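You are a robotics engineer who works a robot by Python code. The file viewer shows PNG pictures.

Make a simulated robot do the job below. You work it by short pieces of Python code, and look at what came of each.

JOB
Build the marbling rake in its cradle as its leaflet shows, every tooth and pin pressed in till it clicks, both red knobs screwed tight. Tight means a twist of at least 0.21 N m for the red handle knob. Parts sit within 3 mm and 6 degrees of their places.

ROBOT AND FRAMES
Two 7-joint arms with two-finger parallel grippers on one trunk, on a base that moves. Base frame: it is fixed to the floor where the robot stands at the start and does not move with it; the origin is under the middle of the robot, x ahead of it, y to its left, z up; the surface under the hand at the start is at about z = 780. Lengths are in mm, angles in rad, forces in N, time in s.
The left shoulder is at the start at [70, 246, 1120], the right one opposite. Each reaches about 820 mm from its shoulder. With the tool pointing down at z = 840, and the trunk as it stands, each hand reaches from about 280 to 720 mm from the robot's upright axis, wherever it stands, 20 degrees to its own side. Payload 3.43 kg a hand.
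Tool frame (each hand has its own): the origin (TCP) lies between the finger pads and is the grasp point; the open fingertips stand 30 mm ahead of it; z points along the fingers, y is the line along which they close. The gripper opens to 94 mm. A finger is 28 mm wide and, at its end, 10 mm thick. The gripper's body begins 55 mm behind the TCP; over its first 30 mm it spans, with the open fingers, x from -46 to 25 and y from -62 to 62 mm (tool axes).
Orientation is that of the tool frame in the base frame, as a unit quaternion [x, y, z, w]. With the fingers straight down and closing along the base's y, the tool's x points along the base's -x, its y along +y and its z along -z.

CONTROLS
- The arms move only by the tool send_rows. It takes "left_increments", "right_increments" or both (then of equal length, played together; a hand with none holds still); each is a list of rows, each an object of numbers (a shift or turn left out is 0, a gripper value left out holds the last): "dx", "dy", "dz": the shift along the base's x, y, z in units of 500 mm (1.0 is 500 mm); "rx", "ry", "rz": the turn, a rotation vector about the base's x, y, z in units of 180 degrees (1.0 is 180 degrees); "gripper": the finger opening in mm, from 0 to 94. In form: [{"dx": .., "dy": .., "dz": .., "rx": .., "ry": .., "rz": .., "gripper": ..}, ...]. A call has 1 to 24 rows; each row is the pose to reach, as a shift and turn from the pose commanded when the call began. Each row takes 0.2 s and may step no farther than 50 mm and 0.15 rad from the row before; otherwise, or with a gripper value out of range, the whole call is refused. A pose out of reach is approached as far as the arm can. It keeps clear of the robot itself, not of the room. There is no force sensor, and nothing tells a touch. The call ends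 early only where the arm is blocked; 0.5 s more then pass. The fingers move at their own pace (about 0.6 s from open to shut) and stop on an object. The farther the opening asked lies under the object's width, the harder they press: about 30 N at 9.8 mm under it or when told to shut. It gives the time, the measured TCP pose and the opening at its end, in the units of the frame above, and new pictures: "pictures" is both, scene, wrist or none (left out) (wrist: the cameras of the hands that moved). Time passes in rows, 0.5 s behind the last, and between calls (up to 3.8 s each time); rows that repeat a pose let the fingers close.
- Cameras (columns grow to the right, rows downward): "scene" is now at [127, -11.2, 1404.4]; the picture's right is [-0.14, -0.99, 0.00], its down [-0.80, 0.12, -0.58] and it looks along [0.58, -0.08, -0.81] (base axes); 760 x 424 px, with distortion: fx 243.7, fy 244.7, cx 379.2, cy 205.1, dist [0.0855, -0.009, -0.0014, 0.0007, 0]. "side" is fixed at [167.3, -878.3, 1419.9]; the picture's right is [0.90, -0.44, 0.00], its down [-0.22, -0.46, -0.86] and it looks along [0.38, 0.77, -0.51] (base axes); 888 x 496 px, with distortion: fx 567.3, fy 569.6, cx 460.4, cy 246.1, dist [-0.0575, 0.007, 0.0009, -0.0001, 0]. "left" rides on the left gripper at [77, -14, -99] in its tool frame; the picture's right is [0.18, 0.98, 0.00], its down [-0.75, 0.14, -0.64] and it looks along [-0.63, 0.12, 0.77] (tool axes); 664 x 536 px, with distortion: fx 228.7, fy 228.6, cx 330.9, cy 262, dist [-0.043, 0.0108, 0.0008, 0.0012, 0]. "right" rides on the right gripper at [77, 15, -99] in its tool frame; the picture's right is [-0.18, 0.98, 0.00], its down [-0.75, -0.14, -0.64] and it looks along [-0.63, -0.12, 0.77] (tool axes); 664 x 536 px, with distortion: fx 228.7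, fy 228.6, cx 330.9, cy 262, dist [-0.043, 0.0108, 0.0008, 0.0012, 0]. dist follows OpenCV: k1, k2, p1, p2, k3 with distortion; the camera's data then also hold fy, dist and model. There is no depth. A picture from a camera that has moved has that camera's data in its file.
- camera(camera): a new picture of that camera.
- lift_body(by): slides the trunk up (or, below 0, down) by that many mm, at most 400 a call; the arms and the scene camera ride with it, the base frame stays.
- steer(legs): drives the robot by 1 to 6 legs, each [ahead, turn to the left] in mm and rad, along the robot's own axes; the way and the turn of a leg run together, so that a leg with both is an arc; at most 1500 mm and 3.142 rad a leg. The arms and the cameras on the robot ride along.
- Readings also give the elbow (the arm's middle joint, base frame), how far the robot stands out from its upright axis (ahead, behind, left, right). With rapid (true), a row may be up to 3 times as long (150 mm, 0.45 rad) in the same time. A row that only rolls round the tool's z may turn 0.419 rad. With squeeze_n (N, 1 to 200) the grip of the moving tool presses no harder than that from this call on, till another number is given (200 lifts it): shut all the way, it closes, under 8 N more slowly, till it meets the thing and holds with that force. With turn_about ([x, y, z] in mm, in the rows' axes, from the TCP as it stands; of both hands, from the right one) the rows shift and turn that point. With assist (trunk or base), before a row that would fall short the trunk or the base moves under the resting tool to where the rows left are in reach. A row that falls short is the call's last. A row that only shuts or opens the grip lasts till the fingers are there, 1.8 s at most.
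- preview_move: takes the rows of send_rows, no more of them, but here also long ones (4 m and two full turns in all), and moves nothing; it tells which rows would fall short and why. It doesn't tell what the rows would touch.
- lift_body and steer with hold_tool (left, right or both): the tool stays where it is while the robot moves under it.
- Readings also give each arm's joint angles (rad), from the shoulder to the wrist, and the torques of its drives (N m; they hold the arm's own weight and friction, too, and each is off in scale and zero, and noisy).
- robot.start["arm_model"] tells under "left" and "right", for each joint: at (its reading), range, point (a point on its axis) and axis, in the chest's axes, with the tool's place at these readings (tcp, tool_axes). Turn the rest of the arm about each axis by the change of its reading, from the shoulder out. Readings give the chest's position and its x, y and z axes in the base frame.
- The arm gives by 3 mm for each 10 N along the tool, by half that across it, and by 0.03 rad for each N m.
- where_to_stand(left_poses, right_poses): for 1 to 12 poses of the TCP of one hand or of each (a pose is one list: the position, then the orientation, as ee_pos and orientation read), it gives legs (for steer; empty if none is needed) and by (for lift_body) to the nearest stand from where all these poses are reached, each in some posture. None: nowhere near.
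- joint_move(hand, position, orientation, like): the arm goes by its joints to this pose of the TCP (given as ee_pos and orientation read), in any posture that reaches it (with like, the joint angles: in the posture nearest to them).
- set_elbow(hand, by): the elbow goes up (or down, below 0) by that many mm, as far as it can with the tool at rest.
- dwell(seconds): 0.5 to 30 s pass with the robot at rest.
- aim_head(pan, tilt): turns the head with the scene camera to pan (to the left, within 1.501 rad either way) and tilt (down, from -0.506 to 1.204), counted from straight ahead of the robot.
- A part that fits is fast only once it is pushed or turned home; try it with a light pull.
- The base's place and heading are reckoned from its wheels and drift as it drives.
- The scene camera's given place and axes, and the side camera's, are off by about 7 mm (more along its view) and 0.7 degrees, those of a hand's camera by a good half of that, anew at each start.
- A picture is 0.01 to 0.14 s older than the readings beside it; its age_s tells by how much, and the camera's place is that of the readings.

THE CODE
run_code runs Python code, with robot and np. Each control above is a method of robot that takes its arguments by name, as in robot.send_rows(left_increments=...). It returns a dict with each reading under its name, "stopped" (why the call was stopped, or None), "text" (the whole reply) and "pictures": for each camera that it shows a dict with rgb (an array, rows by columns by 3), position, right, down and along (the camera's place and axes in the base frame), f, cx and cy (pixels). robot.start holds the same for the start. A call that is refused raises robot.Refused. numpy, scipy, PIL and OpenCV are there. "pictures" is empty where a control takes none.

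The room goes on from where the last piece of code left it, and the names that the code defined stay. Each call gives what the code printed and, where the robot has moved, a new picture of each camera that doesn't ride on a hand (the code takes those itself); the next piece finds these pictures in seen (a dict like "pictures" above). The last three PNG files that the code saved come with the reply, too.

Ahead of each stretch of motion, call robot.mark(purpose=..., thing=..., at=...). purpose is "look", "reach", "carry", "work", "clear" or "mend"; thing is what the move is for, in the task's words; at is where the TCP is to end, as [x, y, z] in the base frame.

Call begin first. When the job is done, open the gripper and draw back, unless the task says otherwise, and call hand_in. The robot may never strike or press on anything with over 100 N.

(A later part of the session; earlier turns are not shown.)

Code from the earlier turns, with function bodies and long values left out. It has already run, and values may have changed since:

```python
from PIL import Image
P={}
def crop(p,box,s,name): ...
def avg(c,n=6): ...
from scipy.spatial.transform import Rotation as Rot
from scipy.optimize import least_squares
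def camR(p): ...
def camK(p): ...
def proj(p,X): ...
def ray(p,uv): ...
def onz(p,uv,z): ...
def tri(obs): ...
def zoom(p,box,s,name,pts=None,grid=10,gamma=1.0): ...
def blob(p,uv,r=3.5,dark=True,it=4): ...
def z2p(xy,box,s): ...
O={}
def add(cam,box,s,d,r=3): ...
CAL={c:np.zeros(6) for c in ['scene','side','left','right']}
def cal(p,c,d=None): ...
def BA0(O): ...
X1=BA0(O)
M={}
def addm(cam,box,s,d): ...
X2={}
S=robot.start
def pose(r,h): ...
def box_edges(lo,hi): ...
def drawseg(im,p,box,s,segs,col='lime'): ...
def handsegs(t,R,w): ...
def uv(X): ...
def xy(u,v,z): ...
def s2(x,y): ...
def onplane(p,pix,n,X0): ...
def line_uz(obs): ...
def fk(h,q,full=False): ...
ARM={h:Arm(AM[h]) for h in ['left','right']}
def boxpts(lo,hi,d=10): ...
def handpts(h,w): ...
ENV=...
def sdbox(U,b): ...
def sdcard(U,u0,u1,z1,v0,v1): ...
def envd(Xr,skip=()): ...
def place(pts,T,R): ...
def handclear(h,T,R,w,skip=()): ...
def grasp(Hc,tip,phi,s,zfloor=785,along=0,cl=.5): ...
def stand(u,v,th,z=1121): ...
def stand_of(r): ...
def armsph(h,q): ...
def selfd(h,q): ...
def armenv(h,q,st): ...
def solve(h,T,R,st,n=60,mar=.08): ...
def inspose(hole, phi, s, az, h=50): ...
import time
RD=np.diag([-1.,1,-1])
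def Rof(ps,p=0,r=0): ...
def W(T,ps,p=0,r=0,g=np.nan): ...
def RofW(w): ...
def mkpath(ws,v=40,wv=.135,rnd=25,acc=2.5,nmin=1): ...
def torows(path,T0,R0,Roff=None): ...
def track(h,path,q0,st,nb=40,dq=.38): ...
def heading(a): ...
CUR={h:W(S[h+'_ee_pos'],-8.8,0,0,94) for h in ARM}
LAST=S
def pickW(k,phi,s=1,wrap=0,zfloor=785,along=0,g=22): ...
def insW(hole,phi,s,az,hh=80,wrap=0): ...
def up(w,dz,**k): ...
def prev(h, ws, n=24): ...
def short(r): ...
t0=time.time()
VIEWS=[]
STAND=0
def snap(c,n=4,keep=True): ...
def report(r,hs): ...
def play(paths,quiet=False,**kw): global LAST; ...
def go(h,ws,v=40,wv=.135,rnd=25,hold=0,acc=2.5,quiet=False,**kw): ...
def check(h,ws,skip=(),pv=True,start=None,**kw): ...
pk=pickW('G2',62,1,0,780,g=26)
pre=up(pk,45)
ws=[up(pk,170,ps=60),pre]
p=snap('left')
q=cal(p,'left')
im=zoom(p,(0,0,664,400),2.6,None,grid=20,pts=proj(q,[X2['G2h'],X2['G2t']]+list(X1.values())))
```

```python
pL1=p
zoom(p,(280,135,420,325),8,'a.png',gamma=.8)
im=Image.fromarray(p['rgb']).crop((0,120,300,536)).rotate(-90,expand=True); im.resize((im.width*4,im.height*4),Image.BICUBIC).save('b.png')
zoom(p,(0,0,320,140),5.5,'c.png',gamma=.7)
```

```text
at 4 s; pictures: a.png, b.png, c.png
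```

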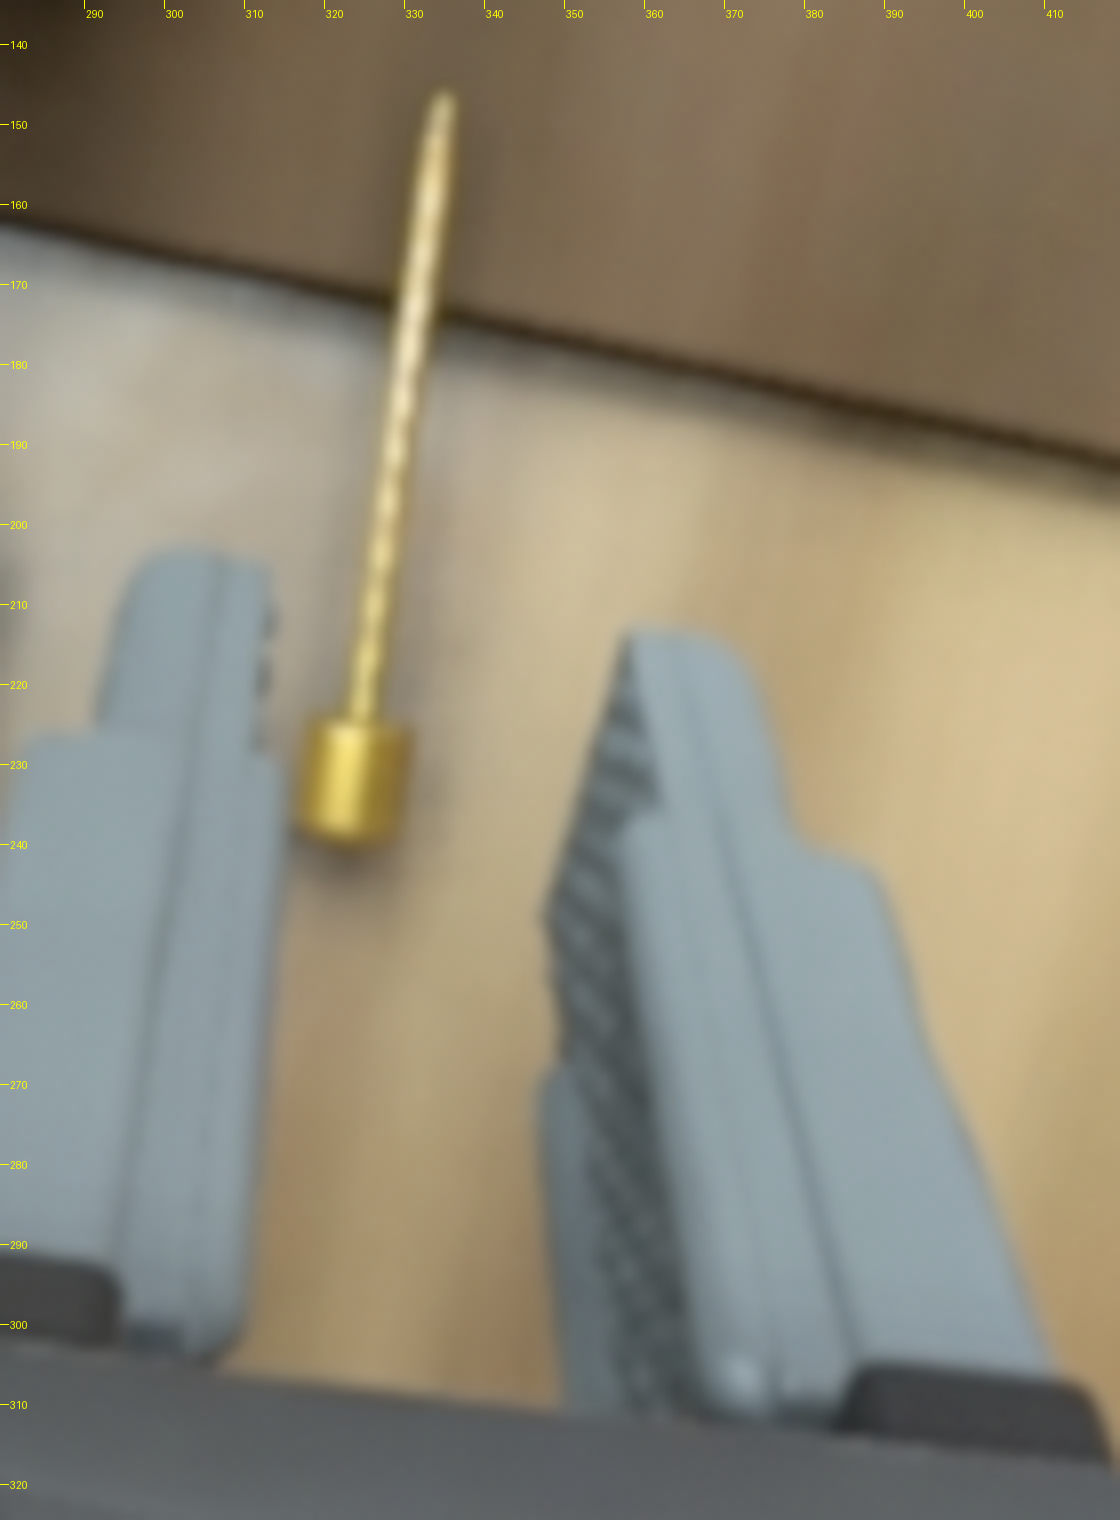

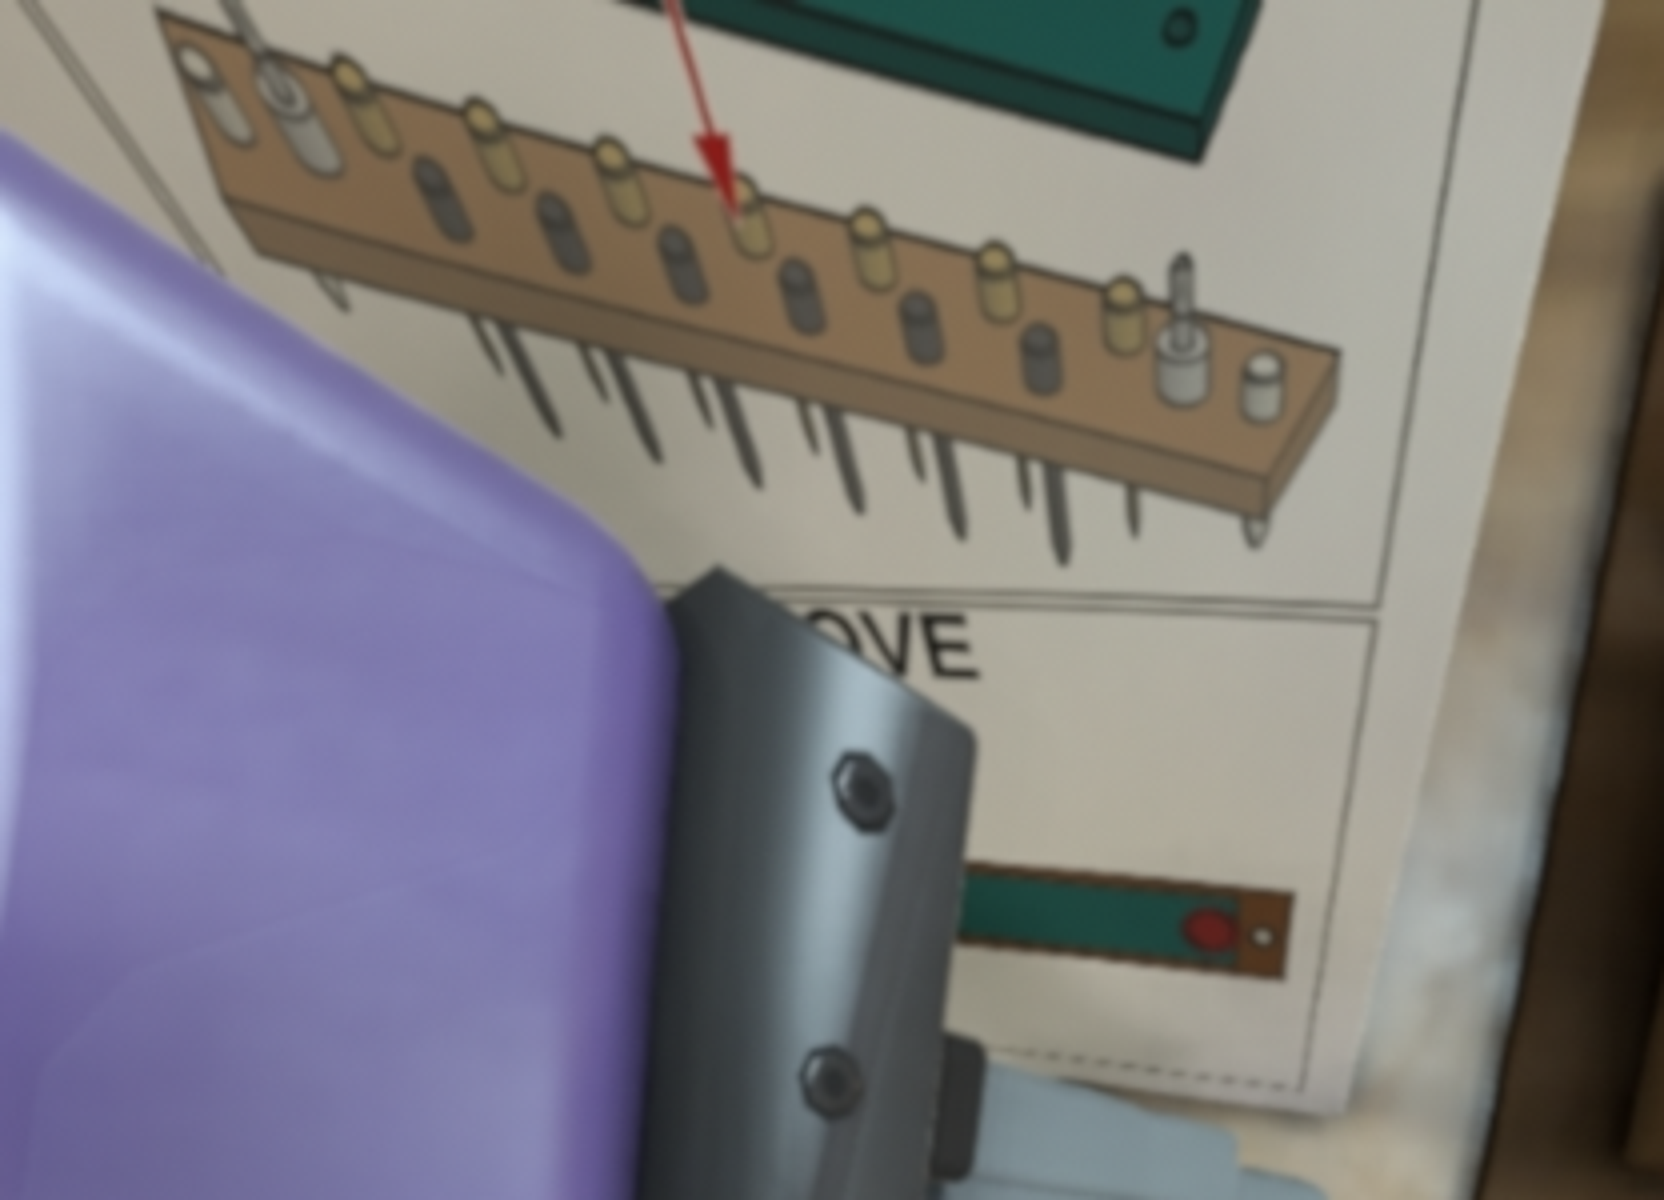

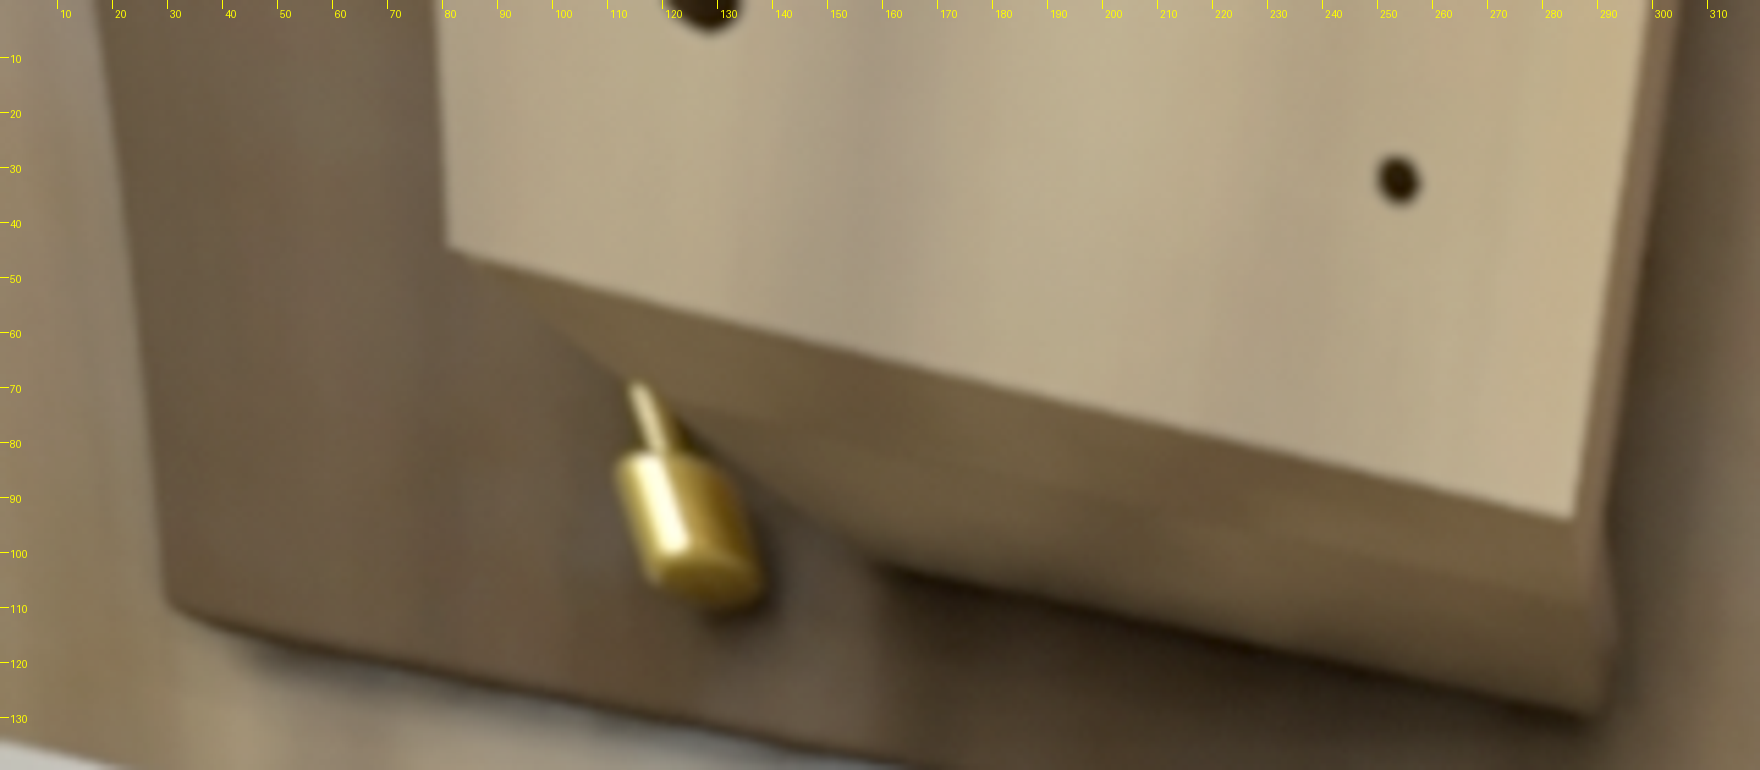

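```python
zoom(pL1,(130,280,540,400),4.5,'a.png',gamma=.6)
zoom(P['right'],(130,170,560,390),4.3,'b.png',gamma=.5)
zoom(P['left'],(110,180,540,400),4.3,'c.png',gamma=.6)
```

```text
at 4 s; pictures: a.png, b.png, c.png
```

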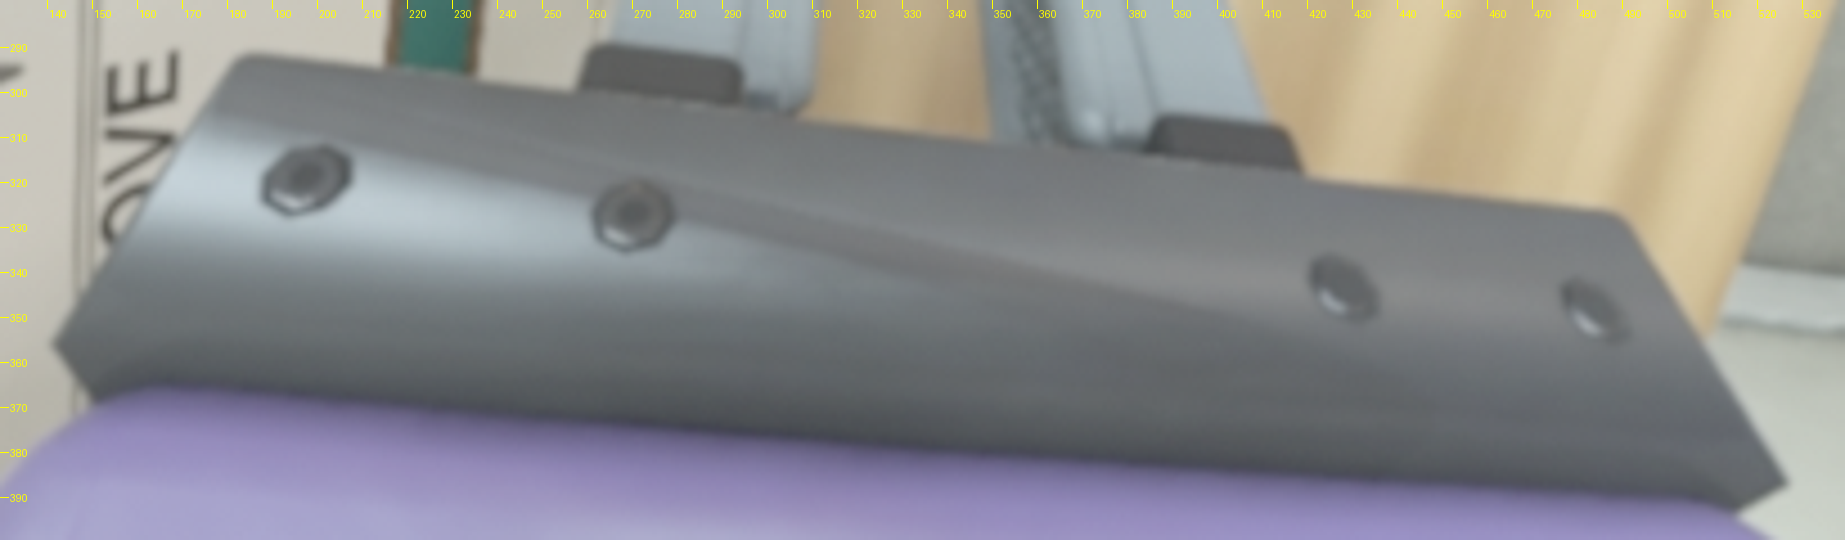

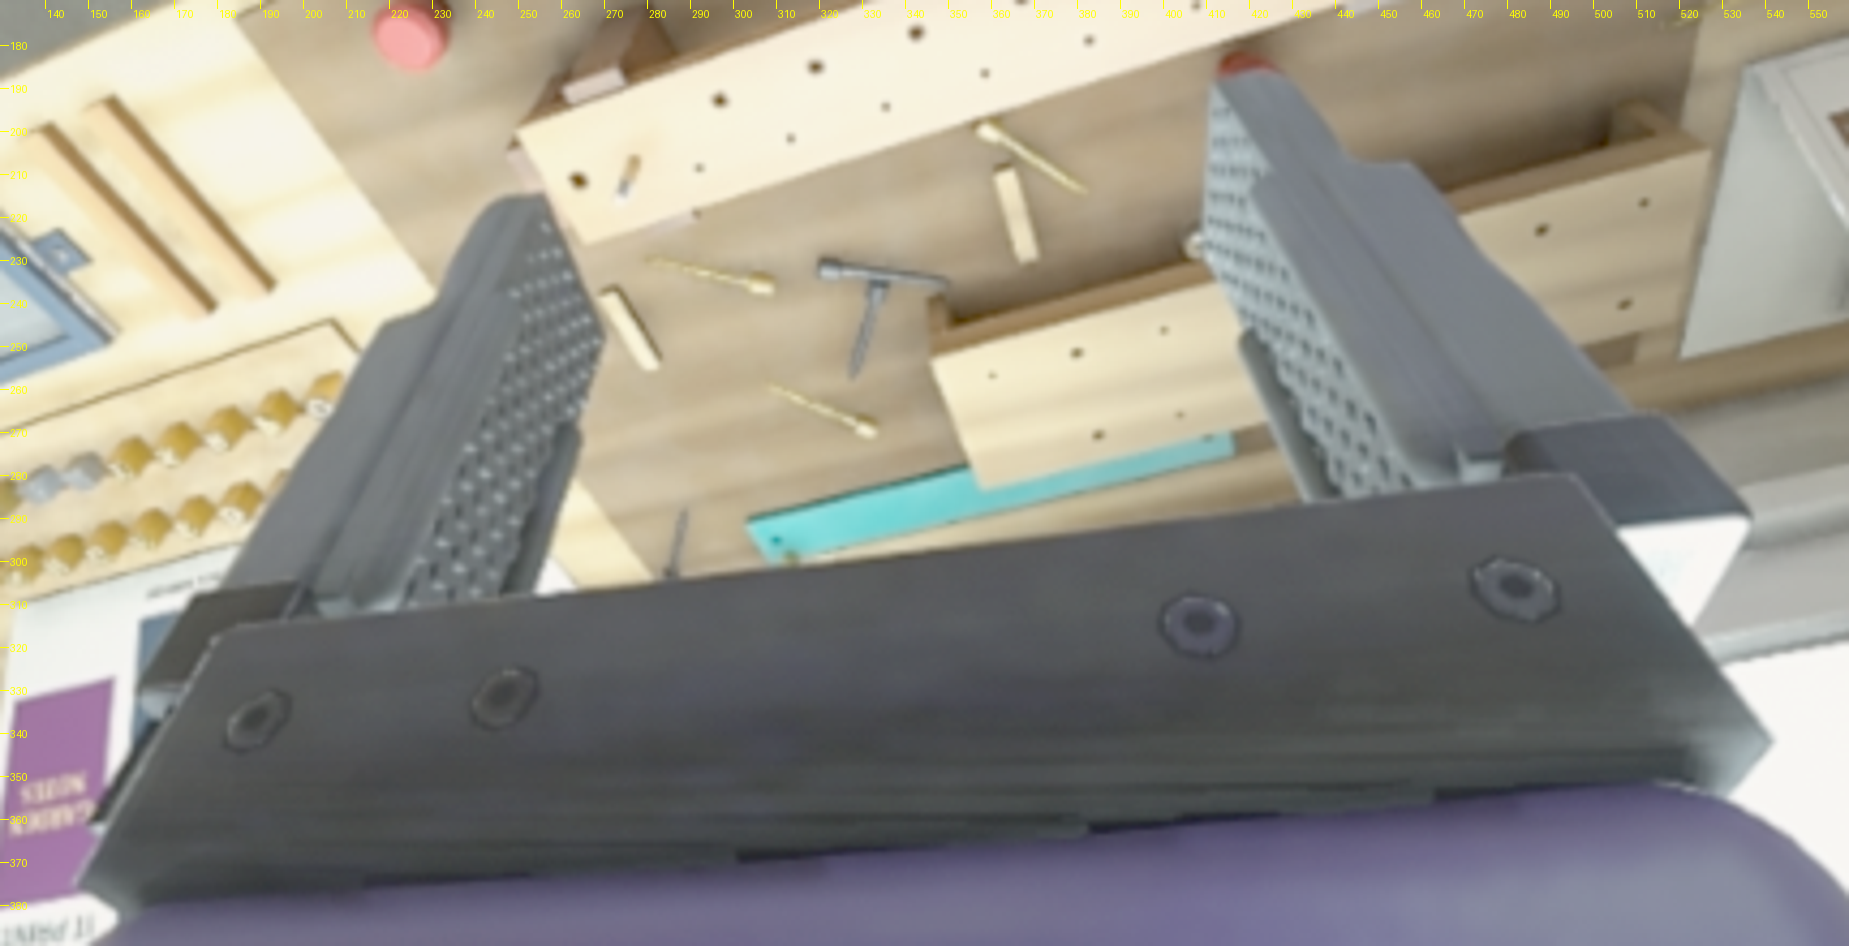

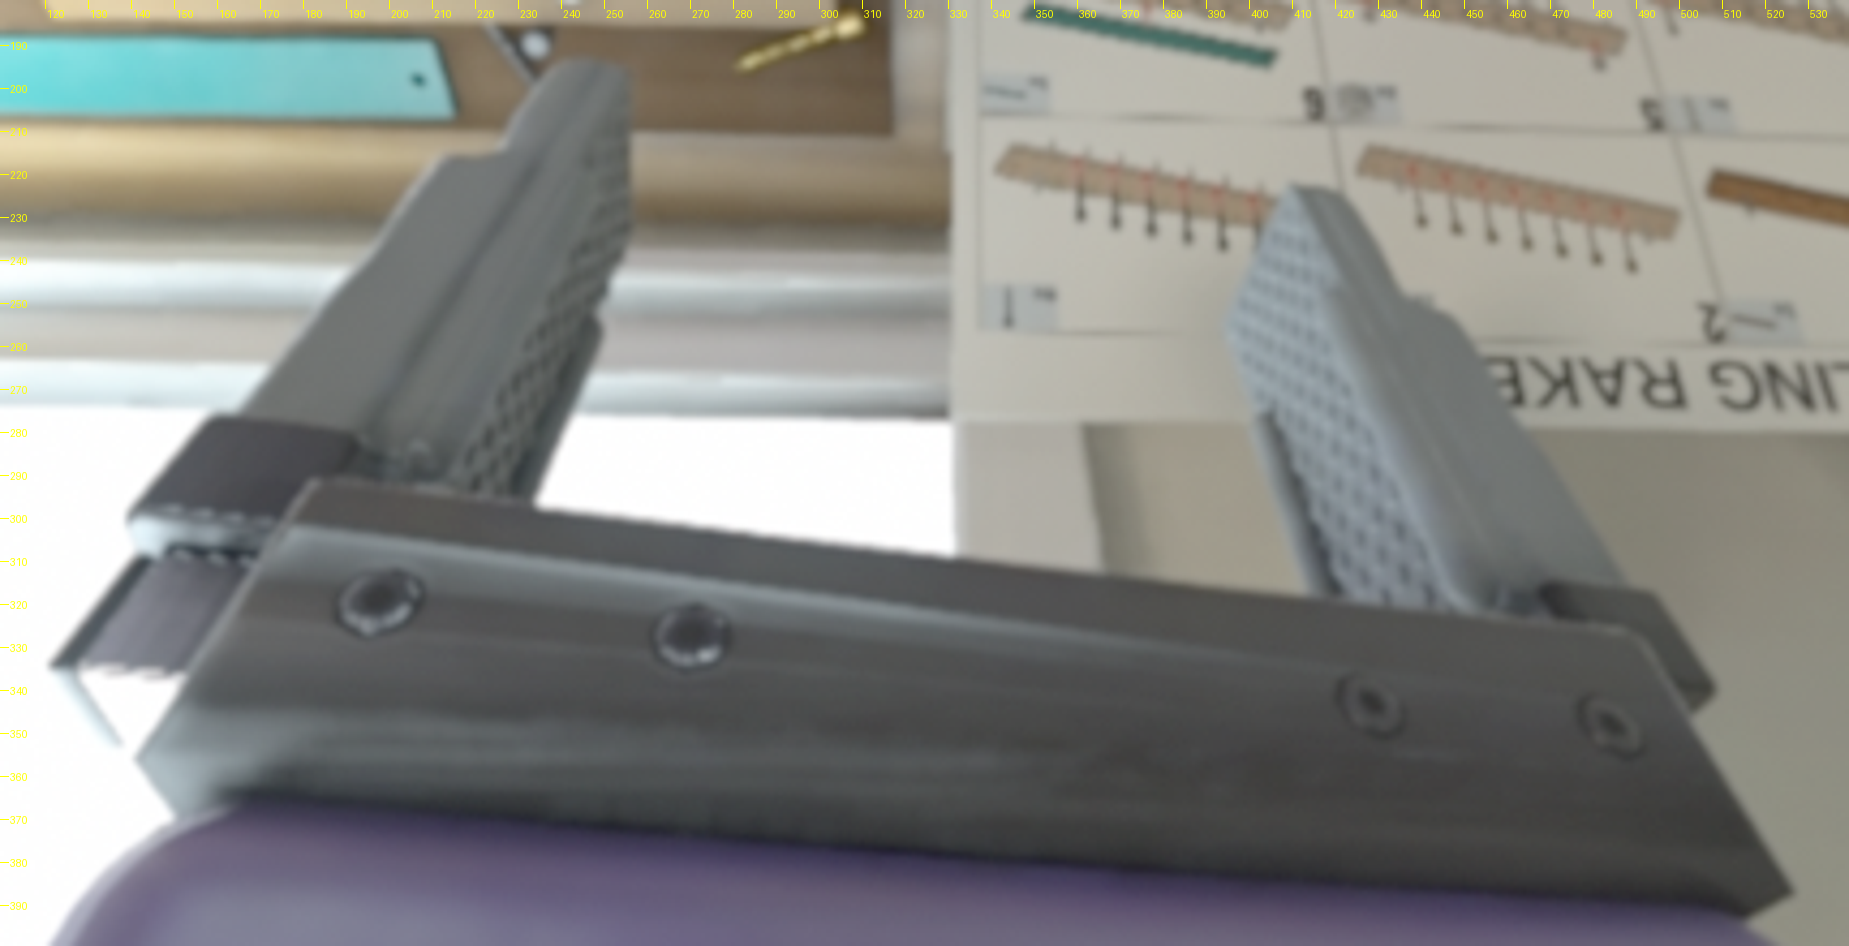

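```python
from scipy.sparse import lil_matrix
TO=[]  # (cam,name,sign,w,pixel)
def addt(cam,box,s,w,d):
    for k,xy_ in d.items(): TO.append((cam,k[:-1],1 if k[-1]=='+' else -1,w,np.array(z2p(xy_,box,s))))
addt('left',(130,280),4.5,0,{'A-':(307,178),'B-':(633,213),'B+':(1343,286),'A+':(1595,309),'C-':(52,345),'C+':(1790,483)})
addt('right',(130,170),4.3,0,{'A-':(257,719),'B-':(503,697),'B+':(1199,623),'A+':(1515,588),'C-':(77,888),'C+':(1774,741)})
addt('left',(280,135),8,26.1,{'N+':(627,632),'F+':(542,917),'N-':(266,564)})
addt('left',(110,180),4.3,94,{'N+':(1293,185),'F+':(1223,328),'N-':(628,66),'F-':(632,222)})
addt('right',(130,170),4.3,94,{'N+':(1212,85),'F+':(1206,247),'N-':(543,196),'F-':(603,333)})
def toolcam(p):
    q=dict(p); R=p['R']; q['position']=R.T@(p['position']-p['T'])
    for k in('right','down','along'): q[k]=R.T@p[k]
    return q
TC={'left':toolcam(VIEWS[2]),'right':toolcam(VIEWS[3])}
for h in TC: print(h,TC[h]['position'],toolcam(pL1)['position'])
TP=np.array([24,42,-60, 23,-60, 24,50,-72, 13,0,29.5])  # A xyz, B y z, C xyz, finger x, pad offset, z
def toolpt(tp,k,sg,w):
    if k=='A': return [tp[0],sg*tp[1],tp[2]]
    if k=='B': return [tp[0],sg*tp[3],tp[4]]
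    if k=='C': return [tp[5],sg*tp[6],tp[7]]
    return [tp[8] if k=='N' else -tp[8],sg*(w/2+tp[9]),tp[10]]
LM=dict(X1); SIG={}
for k,o in M.items():
    if len(o)>1 and k not in('unk',):
        LM[k]=X2[k]; SIG[k]=.6
        for c,pix in o.items(): VIEWS[['scene','side','left','right'].index(c)]['obs'][k]=pix
pL1['obs'].update(F1=blob(pL1,(254,32),7),rackFL=np.array(z2p((446,247),(0,0),5.5)),rackNL=np.array(z2p((1574,520),(0,0),5.5)),matFL=np.array(z2p((165,603),(0,0),5.5)),
   G2h=np.array(z2p((351,782),(280,135),8)),G2t=np.array(z2p((446,92),(280,135),8)),G1h=np.array(z2p((1269,511),(0,0),2.6)),G1t=np.array(z2p((1118,372),(0,0),2.6)),
   K1h=np.array(z2p((1170,262),(0,0),2.6)),K1t=np.array(z2p((1268,450),(0,0),2.6)),matNL=np.array(z2p((1440,578),(0,0),2.6)),G3h=np.array(z2p((688,528),(0,0),5.5)))
VIEWS[2]['obs']['G3h']=M['G3h']['left']; LM['G3h']=X2['G3h']; SIG['G3h']=.6
SOFF={0:np.zeros(3)}   # per stand: shift x,y and turn about the stand's own centre
SCEN={0:np.zeros(3)}
def standfix(p,so):
    if p['cam']=='side' or p['stand']==0: return p
    c=SCEN[p['stand']]; Rz=Rot.from_euler('z',so[2]).as_matrix(); q=dict(p)
    q['position']=c+Rz@(p['position']-c)+np.r_[so[:2],0]
    for k in('right','down','along'): q[k]=Rz@p[k]
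    return q
def vfix(p,e):
    if p['cam'] not in ARM: return p
    R=Rot.from_rotvec(e[3:]).as_matrix(); q=dict(p); q['position']=p['T']+e[:3]+R@(p['position']-p['T'])
    for k in('right','down','along'): q[k]=R@p[k]
    return q
def cam(p,own=True):
    return standfix(vfix(cal(p,p['cam']),p.get('e',np.zeros(6)) if own else np.zeros(6)),SOFF[p['stand']])
def BA(verbose=True,sT=.45,sR=.0025):
    global TP
    V=[p for p in VIEWS if p['obs']]; cnt={}
    for p in V:
        for k in p['obs']: cnt[k]=cnt.get(k,0)+1
    keys=[k for k in LM if cnt.get(k,0)>1]; ki={k:i for i,k in enumerate(keys)}; cams=list(CAL); ns=len(SOFF)
    oT=24;oS=oT+11;oV=oS+3*ns;oX=oV+6*len(V)
    x0=np.r_[np.concatenate([CAL[c] for c in cams]),TP,np.concatenate([SOFF[i] for i in range(ns)]),np.concatenate([p.get('e',np.zeros(6)) for p in V]),np.concatenate([LM[k] for k in keys])]
    blocks=[]
    def blk(cols,f): blocks.append((np.array(cols),f))
    for j,p in enumerate(V):
        ks=[k for k in p['obs'] if k in ki]; ci=cams.index(p['cam']); sd=p['stand']
        if ks:
            U=np.array([p['obs'][k] for k in ks]); sg=np.array([SIG.get(k,.25) for k in ks])[:,None]
            def f(y,p=p,U=U,sg=sg): 
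                r=((proj(standfix(vfix(cal(p,p['cam'],y[:6]),y[9:15]),y[6:9]),y[15:].reshape(-1,3))-U)/sg).ravel()
                return r/(1+(r/3)**2)**.25
            cols=list(range(6*ci,6*ci+6))+list(range(oS+3*sd,oS+3*sd+3))+list(range(oV+6*j,oV+6*j+6))+[oX+3*ki[k]+i for k in ks for i in range(3)]
            blocks.append((np.array(cols),f,'view'))
        blk(range(oV+6*j,oV+6*j+6),lambda y:np.r_[y[:3]/sT,y[3:]/sR])
    for i,c in enumerate(cams):
        s=(4,.007) if c in('scene','side') else (2.2,.004)
        blk(range(6*i,6*i+6),lambda y,s=s:np.r_[y[:3]/s[0],y[3:]/s[1]])
        if c in ARM:
            L=[t for t in TO if t[0]==c]
            blk(list(range(6*i,6*i+6))+list(range(oT,oT+11)),lambda y,L=L,c=c:((proj(cal(TC[c],c,y[:6]),[toolpt(y[6:],*t[1:4]) for t in L])-np.array([t[4] for t in L]))/.7).ravel())
    blk(range(oT,oT+11),lambda y:np.array([(y[0]-23)/3,(y[5]-23)/3,(y[8]-13)/1.5,y[9]/1.5,(y[10]-29.5)/1]))
    blk(range(oS,oS+3*ns),lambda y:(y.reshape(-1,3)/np.array([10,10,.03])).ravel())
    for grp in (BARK,RACKK):
        blk([oX+3*ki[k]+2 for k in grp if k in ki],lambda y:(y-y.mean())/.15)
    x=x0.copy(); eps=np.ones(len(x))*1e-4
    for it in range(8):
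        H=np.eye(len(x))*1e-7; g=np.zeros(len(x)); cost=0;nr=0
        for b in blocks:
            cols,f=b[:2]; y=x[cols]; r=f(y); J=np.zeros((len(r),len(y)))
            nd=15 if len(b)>2 else len(y)
            for i in range(nd):
                y2=y.copy(); y2[i]+=1e-5; J[:,i]=(f(y2)-r)/1e-5
            if len(b)>2:
                n=len(r)//2
                for i in range(3):
                    y2=y.copy(); y2[15+i::3]+=1e-4; d=((f(y2)-r)/1e-4).reshape(n,2)
                    J[2*np.arange(n),15+3*np.arange(n)+i]=d[:,0]; J[2*np.arange(n)+1,15+3*np.arange(n)+i]=d[:,1]
            H[np.ix_(cols,cols)]+=J.T@J; g[cols]+=J.T@r; cost+=r@r; nr+=len(r)
        dx=-np.linalg.solve(H,g); x+=dx
        if np.abs(dx).max()<.01: break
    for i,c in enumerate(cams): CAL[c]=x[6*i:6*i+6]
    TP=x[oT:oS]
    for i in range(1,ns): SOFF[i]=x[oS+3*i:oS+3*i+3]
    for j,p in enumerate(V): p['e']=x[oV+6*j:oV+6*j+6]
    for k in keys: LM[k]=x[oX+3*ki[k]:oX+3*ki[k]+3]
    if verbose:
        sd=np.sqrt(np.diag(np.linalg.inv(H))); print('rms',round(np.sqrt(cost/nr),2),'TP',TP)
        for i,c in enumerate(cams): print(c,CAL[c][:3],np.degrees(CAL[c][3:]),'+-',sd[6*i:6*i+3])
        for p in V[-6:]:
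            ks=[k for k in p['obs'] if k in ki]; e=np.linalg.norm(proj(cam(p),[LM[k] for k in ks])-np.array([p['obs'][k] for k in ks]),axis=1)
            print(p['id'],p['cam'],p['e'][:3],np.degrees(p['e'][3:]),'px',e.mean().round(2),[(k,round(float(a),1)) for k,a in zip(ks,e) if a>1.2])
        print('S4',LM['S4'],sd[oX+3*ki['S4']:oX+3*ki['S4']+3])
BARK=[k for k in X1 if k[0] in 'SLE']+['barNL','barFL','barNR','barFR']; RACKK=[k for k in X1 if k[0] in 'FB']+['rackNL','rackFL','rackNR','rackFR']
BA()
for k in ['G2h','G2t','G1h','G1t','K1h','K1t','G3h','matFL','matNL','F1','S1','S7']: print(k,LM[k],uv(LM[k]))
```

```text
left [ 76.9  -14.3  -98.55] [ 78.65 -12.   -98.91]
right [ 77.67  16.16 -99.86] [ 78.65 -12.   -98.91]
rms 0.63 TP [ 24.22  39.55 -65.16  21.73 -65.13  23.62  47.11 -75.44  13.35   1.34  29.39]
scene [ 3.62 -1.19  6.88] [ 0.47 -0.32  0.21] +- [1.6  1.6  1.19]
side [ 3.87 -1.5  -4.52] [ 0.09  0.22 -0.14] +- [1.79 2.07 2.09]
left [-2.09  1.03 -0.07] [0.28 0.53 0.07] +- [0.3  0.58 0.92]
right [-4.61  3.83  2.4 ] [-0.32  0.28 -0.33] +- [0.25 0.58 0.91]
0 scene [0. 0. 0.] [0. 0. 0.] px 0.23 []
1 side [0. 0. 0.] [0. 0. 0.] px 0.19 []
2 left [-0.24 -0.21 -0.21] [0.04 0.14 0.  ] px 0.24 [('rackNL', 1.5)]
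3 right [-0.03  0.16  0.26] [ 0.05 -0.04  0.05] px 0.34 [('T2', 3.0), ('G5t', 1.5)]
4 left [ 0.18  0.16 -0.04] [ 0.02  0.02 -0.1 ] px 0.51 [('F1', 1.4), ('rackFL', 2.2)]
S4 [ 455.02 -167.06  871.83] [0.66 0.56 1.17]
G2h [503.58 214.32 787.16] [119.87 365.28 787.16]
G2t [517.84 147.72 792.96] [123.77 297.28 792.96]
G1h [381.35 136.33 795.84] [-12.85 306.91 795.84]
G1t [445.65 115.78 790.48] [ 47.55 276.76 790.48]
K1h [445.63  82.58 795.08] [ 42.45 243.96 795.08]
K1t [387.58 117.37 791.42] [ -9.59 287.22 791.42]
G3h [670.82 169.62 791.9 ] [278.31 295.52 791.9 ]
matFL [730.42 201.53 788.2 ] [342.08 317.94 788.2 ]
matNL [299.05 129.66 788.32] [-95.2  312.91 788.32]
F1 [577.31 126.78 843.76] [179.35 267.49 843.76]
S1 [436.13 -48.23 871.82] [ 13.05 116.14 871.82]
S7 [ 473.96 -285.46  871.83] [  14.14 -124.09  871.83]
at 4 s; pictures: none, as the robot has not moved
```

```python
for i in range(3):
    r=robot.camera(camera='left'); p=r['pictures']['left']; print([k for k in r if k!='pictures'],r['text'][:300]); print(p['position'],p['right'],p['along'],p['age_s'])
print(pL1['position'],pL1['right'],pL1['along'])
print(LAST['text'])
for v in (VIEWS[2],pL1):
    t=toolcam(v); print(t['position'],(t['right']*100).round(2),(t['along']*100).round(2))
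T,R=fk('left',LAST['left_joint angles']); print(T+LAST['chest position'],np.degrees(Rot.from_matrix(R@pL1['R'].T).as_rotvec()))
```

```text
['stopped', 'text', 'taken'] taken
[519.2 202.2 982.7] [-0.94 -0.34  0.09] [-0.16  0.17 -0.97] 0.119
['stopped', 'text', 'taken'] taken
[519.2 202.2 982.7] [-0.94 -0.34  0.09] [-0.16  0.17 -0.97] 0.119
['stopped', 'text', 'taken'] taken
[519.2 202.2 982.7] [-0.94 -0.34  0.09] [-0.16  0.17 -0.97] 0.119
[519.2 202.2 982.7] [-0.94 -0.34  0.09] [-0.16  0.17 -0.97]
t: 3.9
left_ee_pos: [502.6, 222.5, 858.5]
left_orientation: [0.748, -0.619, 0.185, 0.156]
left_gripper_width: 26.2
left_joint angles: [2.358, 0.363, 0.061, 1.824, 0.529, -0.649, 1.398]
left_joint torques: [13.78, -1.12, 4.5, -5.4, 0.25, 0.01, 0.4]
left_elbow: [282.1, 348.3, 1295.3]
right_ee_pos: [376.5, -197.6, 1135.6]
right_orientation: [-0.001, 1.0, 0.0, 0.001]
right_gripper_width: 93.8
right_joint angles: [2.882, 0.812, 0.77, 2.07, -0.173, -1.838, 1.456]
right_joint torques: [7.64, -4.29, 5.28, -3.64, 0.1, -0.03, 0.08]
right_elbow: [144.0, -441.4, 1323.4]
left joints allow a turn about the tool's z of: [5.585, -1.92]
trunk travel left (down, up): [-700.0, 140.0]
robot x, y, heading: [5.0, 2.8, -0.002]
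stands out: [549.0, 272.0, 412.0, 520.0]
chest position: [1.1, 0.9, 1121.0]
chest axes: [[1.0, 0.0, -0.0002], [0.0, 1.0, -0.0001], [0.0002, 0.0001, 1.0]]
head pan, tilt: [-0.145, 0.948]
[ 76.9  -14.3  -98.55] [18.49 98.28  0.01] [-63.01  11.84  76.75]
[ 78.65 -12.   -98.91] [18.37 98.3   0.09] [-62.97  11.69  76.8 ]
[502.4  222.28 859.85] [ 0.03 -0.06  0.05]
at 4 s; pictures: none, as the robot has not moved
```

```python
import inspect
TCAL={h:CAL[h].copy() for h in ARM}
def fitTool():
    global TP
    def res(x):
        r=[];tp=x[12:]
        for i,h in enumerate(ARM):
            y=x[6*i:6*i+6]; L=[t for t in TO if t[0]==h]
            r+=list(((proj(cal(TC[h],h,y),[toolpt(tp,*t[1:4]) for t in L])-np.array([t[4] for t in L]))/.6).ravel())
            r+=list((y[:3]-CAL[h][:3])/1.3)+list((y[3:]-CAL[h][3:])/.003)
        r+=[(tp[0]-24)/2,(tp[5]-24)/2,(tp[8]-13.5)/.7,tp[9]/1.5,(tp[10]-29.5)/.5]
        return np.array(r)
    s=least_squares(res,np.r_[TCAL['left'],TCAL['right'],TP],x_scale='jac')
    TCAL['left'],TCAL['right'],TP=s.x[:6],s.x[6:12],s.x[12:]
    print('tool fit',np.sqrt(np.mean(s.fun**2)).round(2),TP,[(h,tcam(h)['position'],np.degrees(TCAL[h][3:])) for h in ARM])
def tcam(h): return cal(TC[h],h,TCAL[h])
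def toolpose(p,own=True):
    c=cam(p,own); t=tcam(p['cam']); R=camR(c)@camR(t).T; return c['position']-R@t['position'],R
TOsave=TO; 
def BA2(**k):
    global TO,TP
    tp=TP.copy(); sv=TO; TO=[t for t in sv]
    # the hand's own marks tie the world fit only loosely
    TO=[]; 
    try: BAraw(**k)
    finally: TO=sv; TP=tp
    fitTool()
def BAraw(verbose=True,sT=.45,sR=.002):
    V=[p for p in VIEWS if p['obs']]; cnt={}
    for p in V:
        for k in p['obs']: cnt[k]=cnt.get(k,0)+1
    keys=[k for k in LM if cnt.get(k,0)>1]; ki={k:i for i,k in enumerate(keys)}; cams=list(CAL); ns=len(SOFF)
    oS=24;oV=oS+3*ns;oX=oV+6*len(V)
    x=np.r_[np.concatenate([CAL[c] for c in cams]),np.concatenate([SOFF[i] for i in range(ns)]),np.concatenate([p.get('e',np.zeros(6)) for p in V]),np.concatenate([LM[k] for k in keys])]
    blocks=[]
    def blk(cols,f): blocks.append((np.array(cols),f))
    for j,p in enumerate(V):
        ks=[k for k in p['obs'] if k in ki]; ci=cams.index(p['cam']); sd=p['stand']
        if ks:
            U=np.array([p['obs'][k] for k in ks]); sg=np.array([SIG.get(k,.25) for k in ks])[:,None]
            def f(y,p=p,U=U,sg=sg): 
                r=((proj(standfix(vfix(cal(p,p['cam'],y[:6]),y[9:15]),y[6:9]),y[15:].reshape(-1,3))-U)/sg).ravel()
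                return r/(1+(r/3)**2)**.25
            cols=list(range(6*ci,6*ci+6))+list(range(oS+3*sd,oS+3*sd+3))+list(range(oV+6*j,oV+6*j+6))+[oX+3*ki[k]+i for k in ks for i in range(3)]
            blocks.append((np.array(cols),f,'view'))
        blk(range(oV+6*j,oV+6*j+6),lambda y:np.r_[y[:3]/sT,y[3:]/sR])
    for i,c in enumerate(cams):
        s=(4,.007) if c in('scene','side') else (2.2,.004)
        blk(range(6*i,6*i+6),lambda y,s=s:np.r_[y[:3]/s[0],y[3:]/s[1]])
        if c in ARM: blk(range(6*i,6*i+6),lambda y,c=c:np.r_[(y[:3]-TCAL[c][:3])/1.5,(y[3:]-TCAL[c][3:])/.004])
    blk(range(oS,oS+3*ns),lambda y:(y.reshape(-1,3)/np.array([10,10,.03])).ravel())
    for grp in (BARK,RACKK): blk([oX+3*ki[k]+2 for k in grp if k in ki],lambda y:(y-y.mean())/.15)
    for it in range(8):
        H=np.eye(len(x))*1e-7; g=np.zeros(len(x)); cost=0;nr=0
        for b in blocks:
            cols,f=b[:2]; y=x[cols]; r=f(y); J=np.zeros((len(r),len(y)))
            for i in range(15 if len(b)>2 else len(y)):
                y2=y.copy(); y2[i]+=1e-5; J[:,i]=(f(y2)-r)/1e-5
            if len(b)>2:
                n=len(r)//2
                for i in range(3):
                    y2=y.copy(); y2[15+i::3]+=1e-4; d=((f(y2)-r)/1e-4).reshape(n,2)
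                    J[2*np.arange(n),15+3*np.arange(n)+i]=d[:,0]; J[2*np.arange(n)+1,15+3*np.arange(n)+i]=d[:,1]
            H[np.ix_(cols,cols)]+=J.T@J; g[cols]+=J.T@r; cost+=r@r; nr+=len(r)
        dx=-np.linalg.solve(H,g); x+=dx
        if np.abs(dx).max()<.02: break
    for i,c in enumerate(cams): CAL[c]=x[6*i:6*i+6]
    for i in range(1,ns): SOFF[i]=x[oS+3*i:oS+3*i+3]
    for j,p in enumerate(V): p['e']=x[oV+6*j:oV+6*j+6]
    for k in keys: LM[k]=x[oX+3*ki[k]:oX+3*ki[k]+3]
    if verbose:
        sd=np.sqrt(np.diag(np.linalg.inv(H))); print('rms',round(np.sqrt(cost/nr),2))
        for i,c in enumerate(cams): print(c,CAL[c][:3],np.degrees(CAL[c][3:]),'+-',sd[6*i:6*i+3])
        for p in V[-int(verbose if verbose>1 else 4):]:
            ks=[k for k in p['obs'] if k in ki]
            if not ks: continue
            e=np.linalg.norm(proj(cam(p),[LM[k] for k in ks])-np.array([p['obs'][k] for k in ks]),axis=1)
            print(p['id'],p['cam'],p['e'][:3],np.degrees(p['e'][3:]),'px',e.mean().round(2),[(k,round(float(a),1)) for k,a in zip(ks,e) if a>1.2])
        print('S4',LM['S4'],sd[oX+3*ki['S4']:oX+3*ki['S4']+3])
BA2();BA2()
for k in ['G2h','G2t','G1h','G1t','K1h','K1t','G3h','matFL','matNL','F1','S1','S7']: print(k,LM[k],uv(LM[k]))
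for v in VIEWS[2:]:
    T,R=toolpose(v); print(T,T-v['T'],np.degrees(Rot.from_matrix(R@v['R'].T).as_rotvec()))
```

```text
rms 0.52
scene [ 1.83 -1.12  7.1 ] [ 0.48 -0.17  0.36] +- [1.76 1.65 1.26]
side [ 0.88 -2.19 -4.03] [ 0.07  0.37 -0.06] +- [2.11 2.18 2.53]
left [-2.43  0.4  -0.12] [0.22 0.39 0.23] +- [0.64 0.8  0.92]
right [-3.21  3.64  1.4 ] [-0.3   0.16 -0.2 ] +- [0.95 0.91 0.93]
1 side [0. 0. 0.] [0. 0. 0.] px 0.19 []
2 left [-0.15 -0.09 -0.14] [0.04 0.06 0.03] px 0.24 [('rackNL', 1.3)]
3 right [ 0.08 -0.02  0.11] [-0.01 -0.05  0.02] px 0.35 [('T2', 3.0), ('G5t', 1.3)]
4 left [0.01 0.18 0.05] [-0.    0.05 -0.08] px 0.2 []
S4 [ 454.51 -166.6   872.44] [0.81 0.89 1.21]
tool fit 0.9 [ 24.09  39.5  -64.83  21.71 -64.79  23.61  46.97 -75.14  13.31   1.22  29.33] [('left', array([ 75.57, -16.36, -98.84]), array([0.24, 0.63, 0.01])), ('right', array([  73.97,   10.79, -100.03]), array([-0.38,  0.27, -0.34]))]
rms 0.52
scene [ 1.9  -1.02  7.42] [ 0.49 -0.17  0.34] +- [1.76 1.65 1.26]
side [ 1.15 -2.14 -3.97] [ 0.07  0.36 -0.07] +- [2.11 2.18 2.53]
left [-2.56  0.25  0.09] [0.21 0.42 0.21] +- [0.64 0.8  0.92]
right [-3.2   3.53  1.69] [-0.32  0.16 -0.21] +- [0.95 0.91 0.93]
1 side [0. 0. 0.] [0. 0. 0.] px 0.19 []
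2 left [-0.16 -0.09 -0.14] [0.03 0.07 0.02] px 0.24 [('rackNL', 1.3)]
3 right [ 0.08 -0.02  0.11] [-0.01 -0.04  0.02] px 0.34 [('T2', 3.0), ('G5t', 1.3)]
4 left [0.02 0.18 0.05] [-0.    0.04 -0.08] px 0.2 []
S4 [ 454.67 -166.62  872.19] [0.81 0.89 1.21]
tool fit 0.89 [ 24.03  39.51 -64.66  21.71 -64.63  23.57  46.97 -74.99  13.3    1.19  29.36] [('left', array([ 75.52, -16.39, -98.67]), array([0.23, 0.65, 0.  ])), ('right', array([ 73.93,  10.8 , -99.85]), array([-0.4 ,  0.26, -0.34]))]
G2h [504.33 214.03 787.45] [120.57 364.88 787.45]
G2t [518.38 147.57 793.14] [124.29 297.05 793.14]
G1h [382.13 136.65 795.92] [-12.03 307.11 795.92]
G1t [446.25 115.88 790.51] [ 48.16 276.77 790.51]
K1h [446.13  82.74 795.05] [ 42.97 244.04 795.05]
K1t [388.31 117.72 791.5 ] [ -8.82 287.46 791.5 ]
G3h [671.79 168.81 791.18] [279.15 294.57 791.18]
matFL [730.84 200.7  788.28] [342.38 317.05 788.28]
matNL [299.94 130.19 788.27] [-94.24 313.29 788.27]
F1 [577.6  126.17 844.25] [179.53 266.85 844.25]
S1 [436.13 -47.87 872.19] [ 13.1  116.49 872.19]
S7 [ 473.26 -285.04  872.2 ] [  13.52 -123.56  872.2 ]
[ 552.11  197.55 1183.96] [-0.69 -0.95 -0.14] [-0.01  0.04 -0.29]
[ 375.7  -196.5  1136.67] [-0.7   1.3   0.97] [ 0.    0.03 -0.15]
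[501.74 220.56 859.9 ] [-0.86 -1.94  1.4 ] [ 0.04 -0.22 -0.37]
at 4 s; pictures: none, as the robot has not moved
```

```python
BIAS={h:(np.zeros(3),np.eye(3)) for h in ARM}   # true pose minus commanded
def setbias(p,own=True,show=True):
    h=p['cam']; T,R=toolpose(p,own); BIAS[h]=(T-CUR[h][:3],R@RofW(CUR[h]).T)
    if show: print('bias',BIAS[h][0],np.degrees(Rot.from_matrix(BIAS[h][1]).as_rotvec()),'true-reading',T-p['T'])
def WofR(T,R,like,g=np.nan):
    M_=Rot.from_euler('z',-8.8,degrees=True).as_matrix()@R@RD
    s=least_squares(lambda y:Rot.from_matrix(Rot.from_euler('ZYX',[y[0],-y[1],y[2]],degrees=True).as_matrix()@M_.T).as_rotvec().tolist()+list(1e-7*(y-like[3:6])),like[3:6])
    return np.r_[T,s.x,g]
def cmd(h,w,rot=True):
    b,Rb=BIAS[h]; o=w.copy(); o[:3]-=b
    if rot:
        if abs(abs(w[4])-90)>8: o=WofR(o[:3],Rb.T@RofW(w),w,w[6])
    return o
def grip(h,g,sq=None,n=1):
    w=CUR[h].copy(); w[6]=g
    return play({h:np.array([w]*n)},**({'squeeze_n':sq} if sq else {}))
ZM=788.3; ZT=782.3
ENV['mat']=(-95,345,-320,315,770,ZM); ENV['table']=(-113,408,-1500,800,700,ZT); ENV['bar']=(-15-0,42,-188,180,856,872.3)
def setbar():
    c=uv(LM['S4']); u0=c[0]-12; v0=c[1]; z=c[2]
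    ENV.update(bar=(u0-28,u0+28,v0-184,v0+184,z-16,z),stud1=(u0-3,u0+3,v0+141,v0+147,z,z+33),stud2=(u0-3,u0+3,v0-147,v0-141,z,z+33),
      cr1=(u0-38,u0+38,v0+128,v0+156,785,z-4),cr2=(u0-38,u0+38,v0-156,v0-128,785,z-4),ce1=(u0-21,u0+21,v0+184,v0+196,785,z-4),ce2=(u0-21,u0+21,v0-196,v0-184,785,z-4))
setbar()
X2['G2h'],X2['G2t']=LM['G2h'].copy(),LM['G2t'].copy()
setbias(pL1)
pk=pickW('G2',62,1,0,ZT,along=1,g=24); c=cmd('left',pk); print(pk,c,handclear('left',pk[:3],RofW(pk),24))
go('left',[up(c,18),c],v=20)
p=snap('left'); setbias(p,False); pL2=p
zoom(p,(260,110,420,300),6,'a.png',pts=proj(cam(p),[LM['G2h'],LM['G2t']]))
print(LAST['left_joint torques'])
```

```text
bias [-0.67 -1.44  1.34] [ 0.    0.03 -0.42] true-reading [-0.86 -1.94  1.4 ]
[503.3  218.91 815.86  93.13 -28.     0.    24.  ] [503.97 220.35 814.52  93.53 -28.01  -0.03  24.  ] ((np.float64(15.0), 'leaf'), (np.float64(26.4), 'leaf'))
t=5.4 left T=[503.6 219.9 813.7] err=[-0.37 -0.45 -0.82] rot=[-0.05 -0.18 -0.08] w=23.7 q=[ 2.22  0.39  0.1   1.78  0.53 -0.55  1.32] elb=[ -61.  532. 1261.] chest=1121.0 
bias [ 0.98 -0.1   1.06] [ 0.07 -0.31 -0.38] true-reading [1.35 0.35 1.88]
[13.87, 0.11, 4.93, -5.15, 0.15, -0.02, 0.31]
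at 5 s; pictures: scene, side, a.png
```

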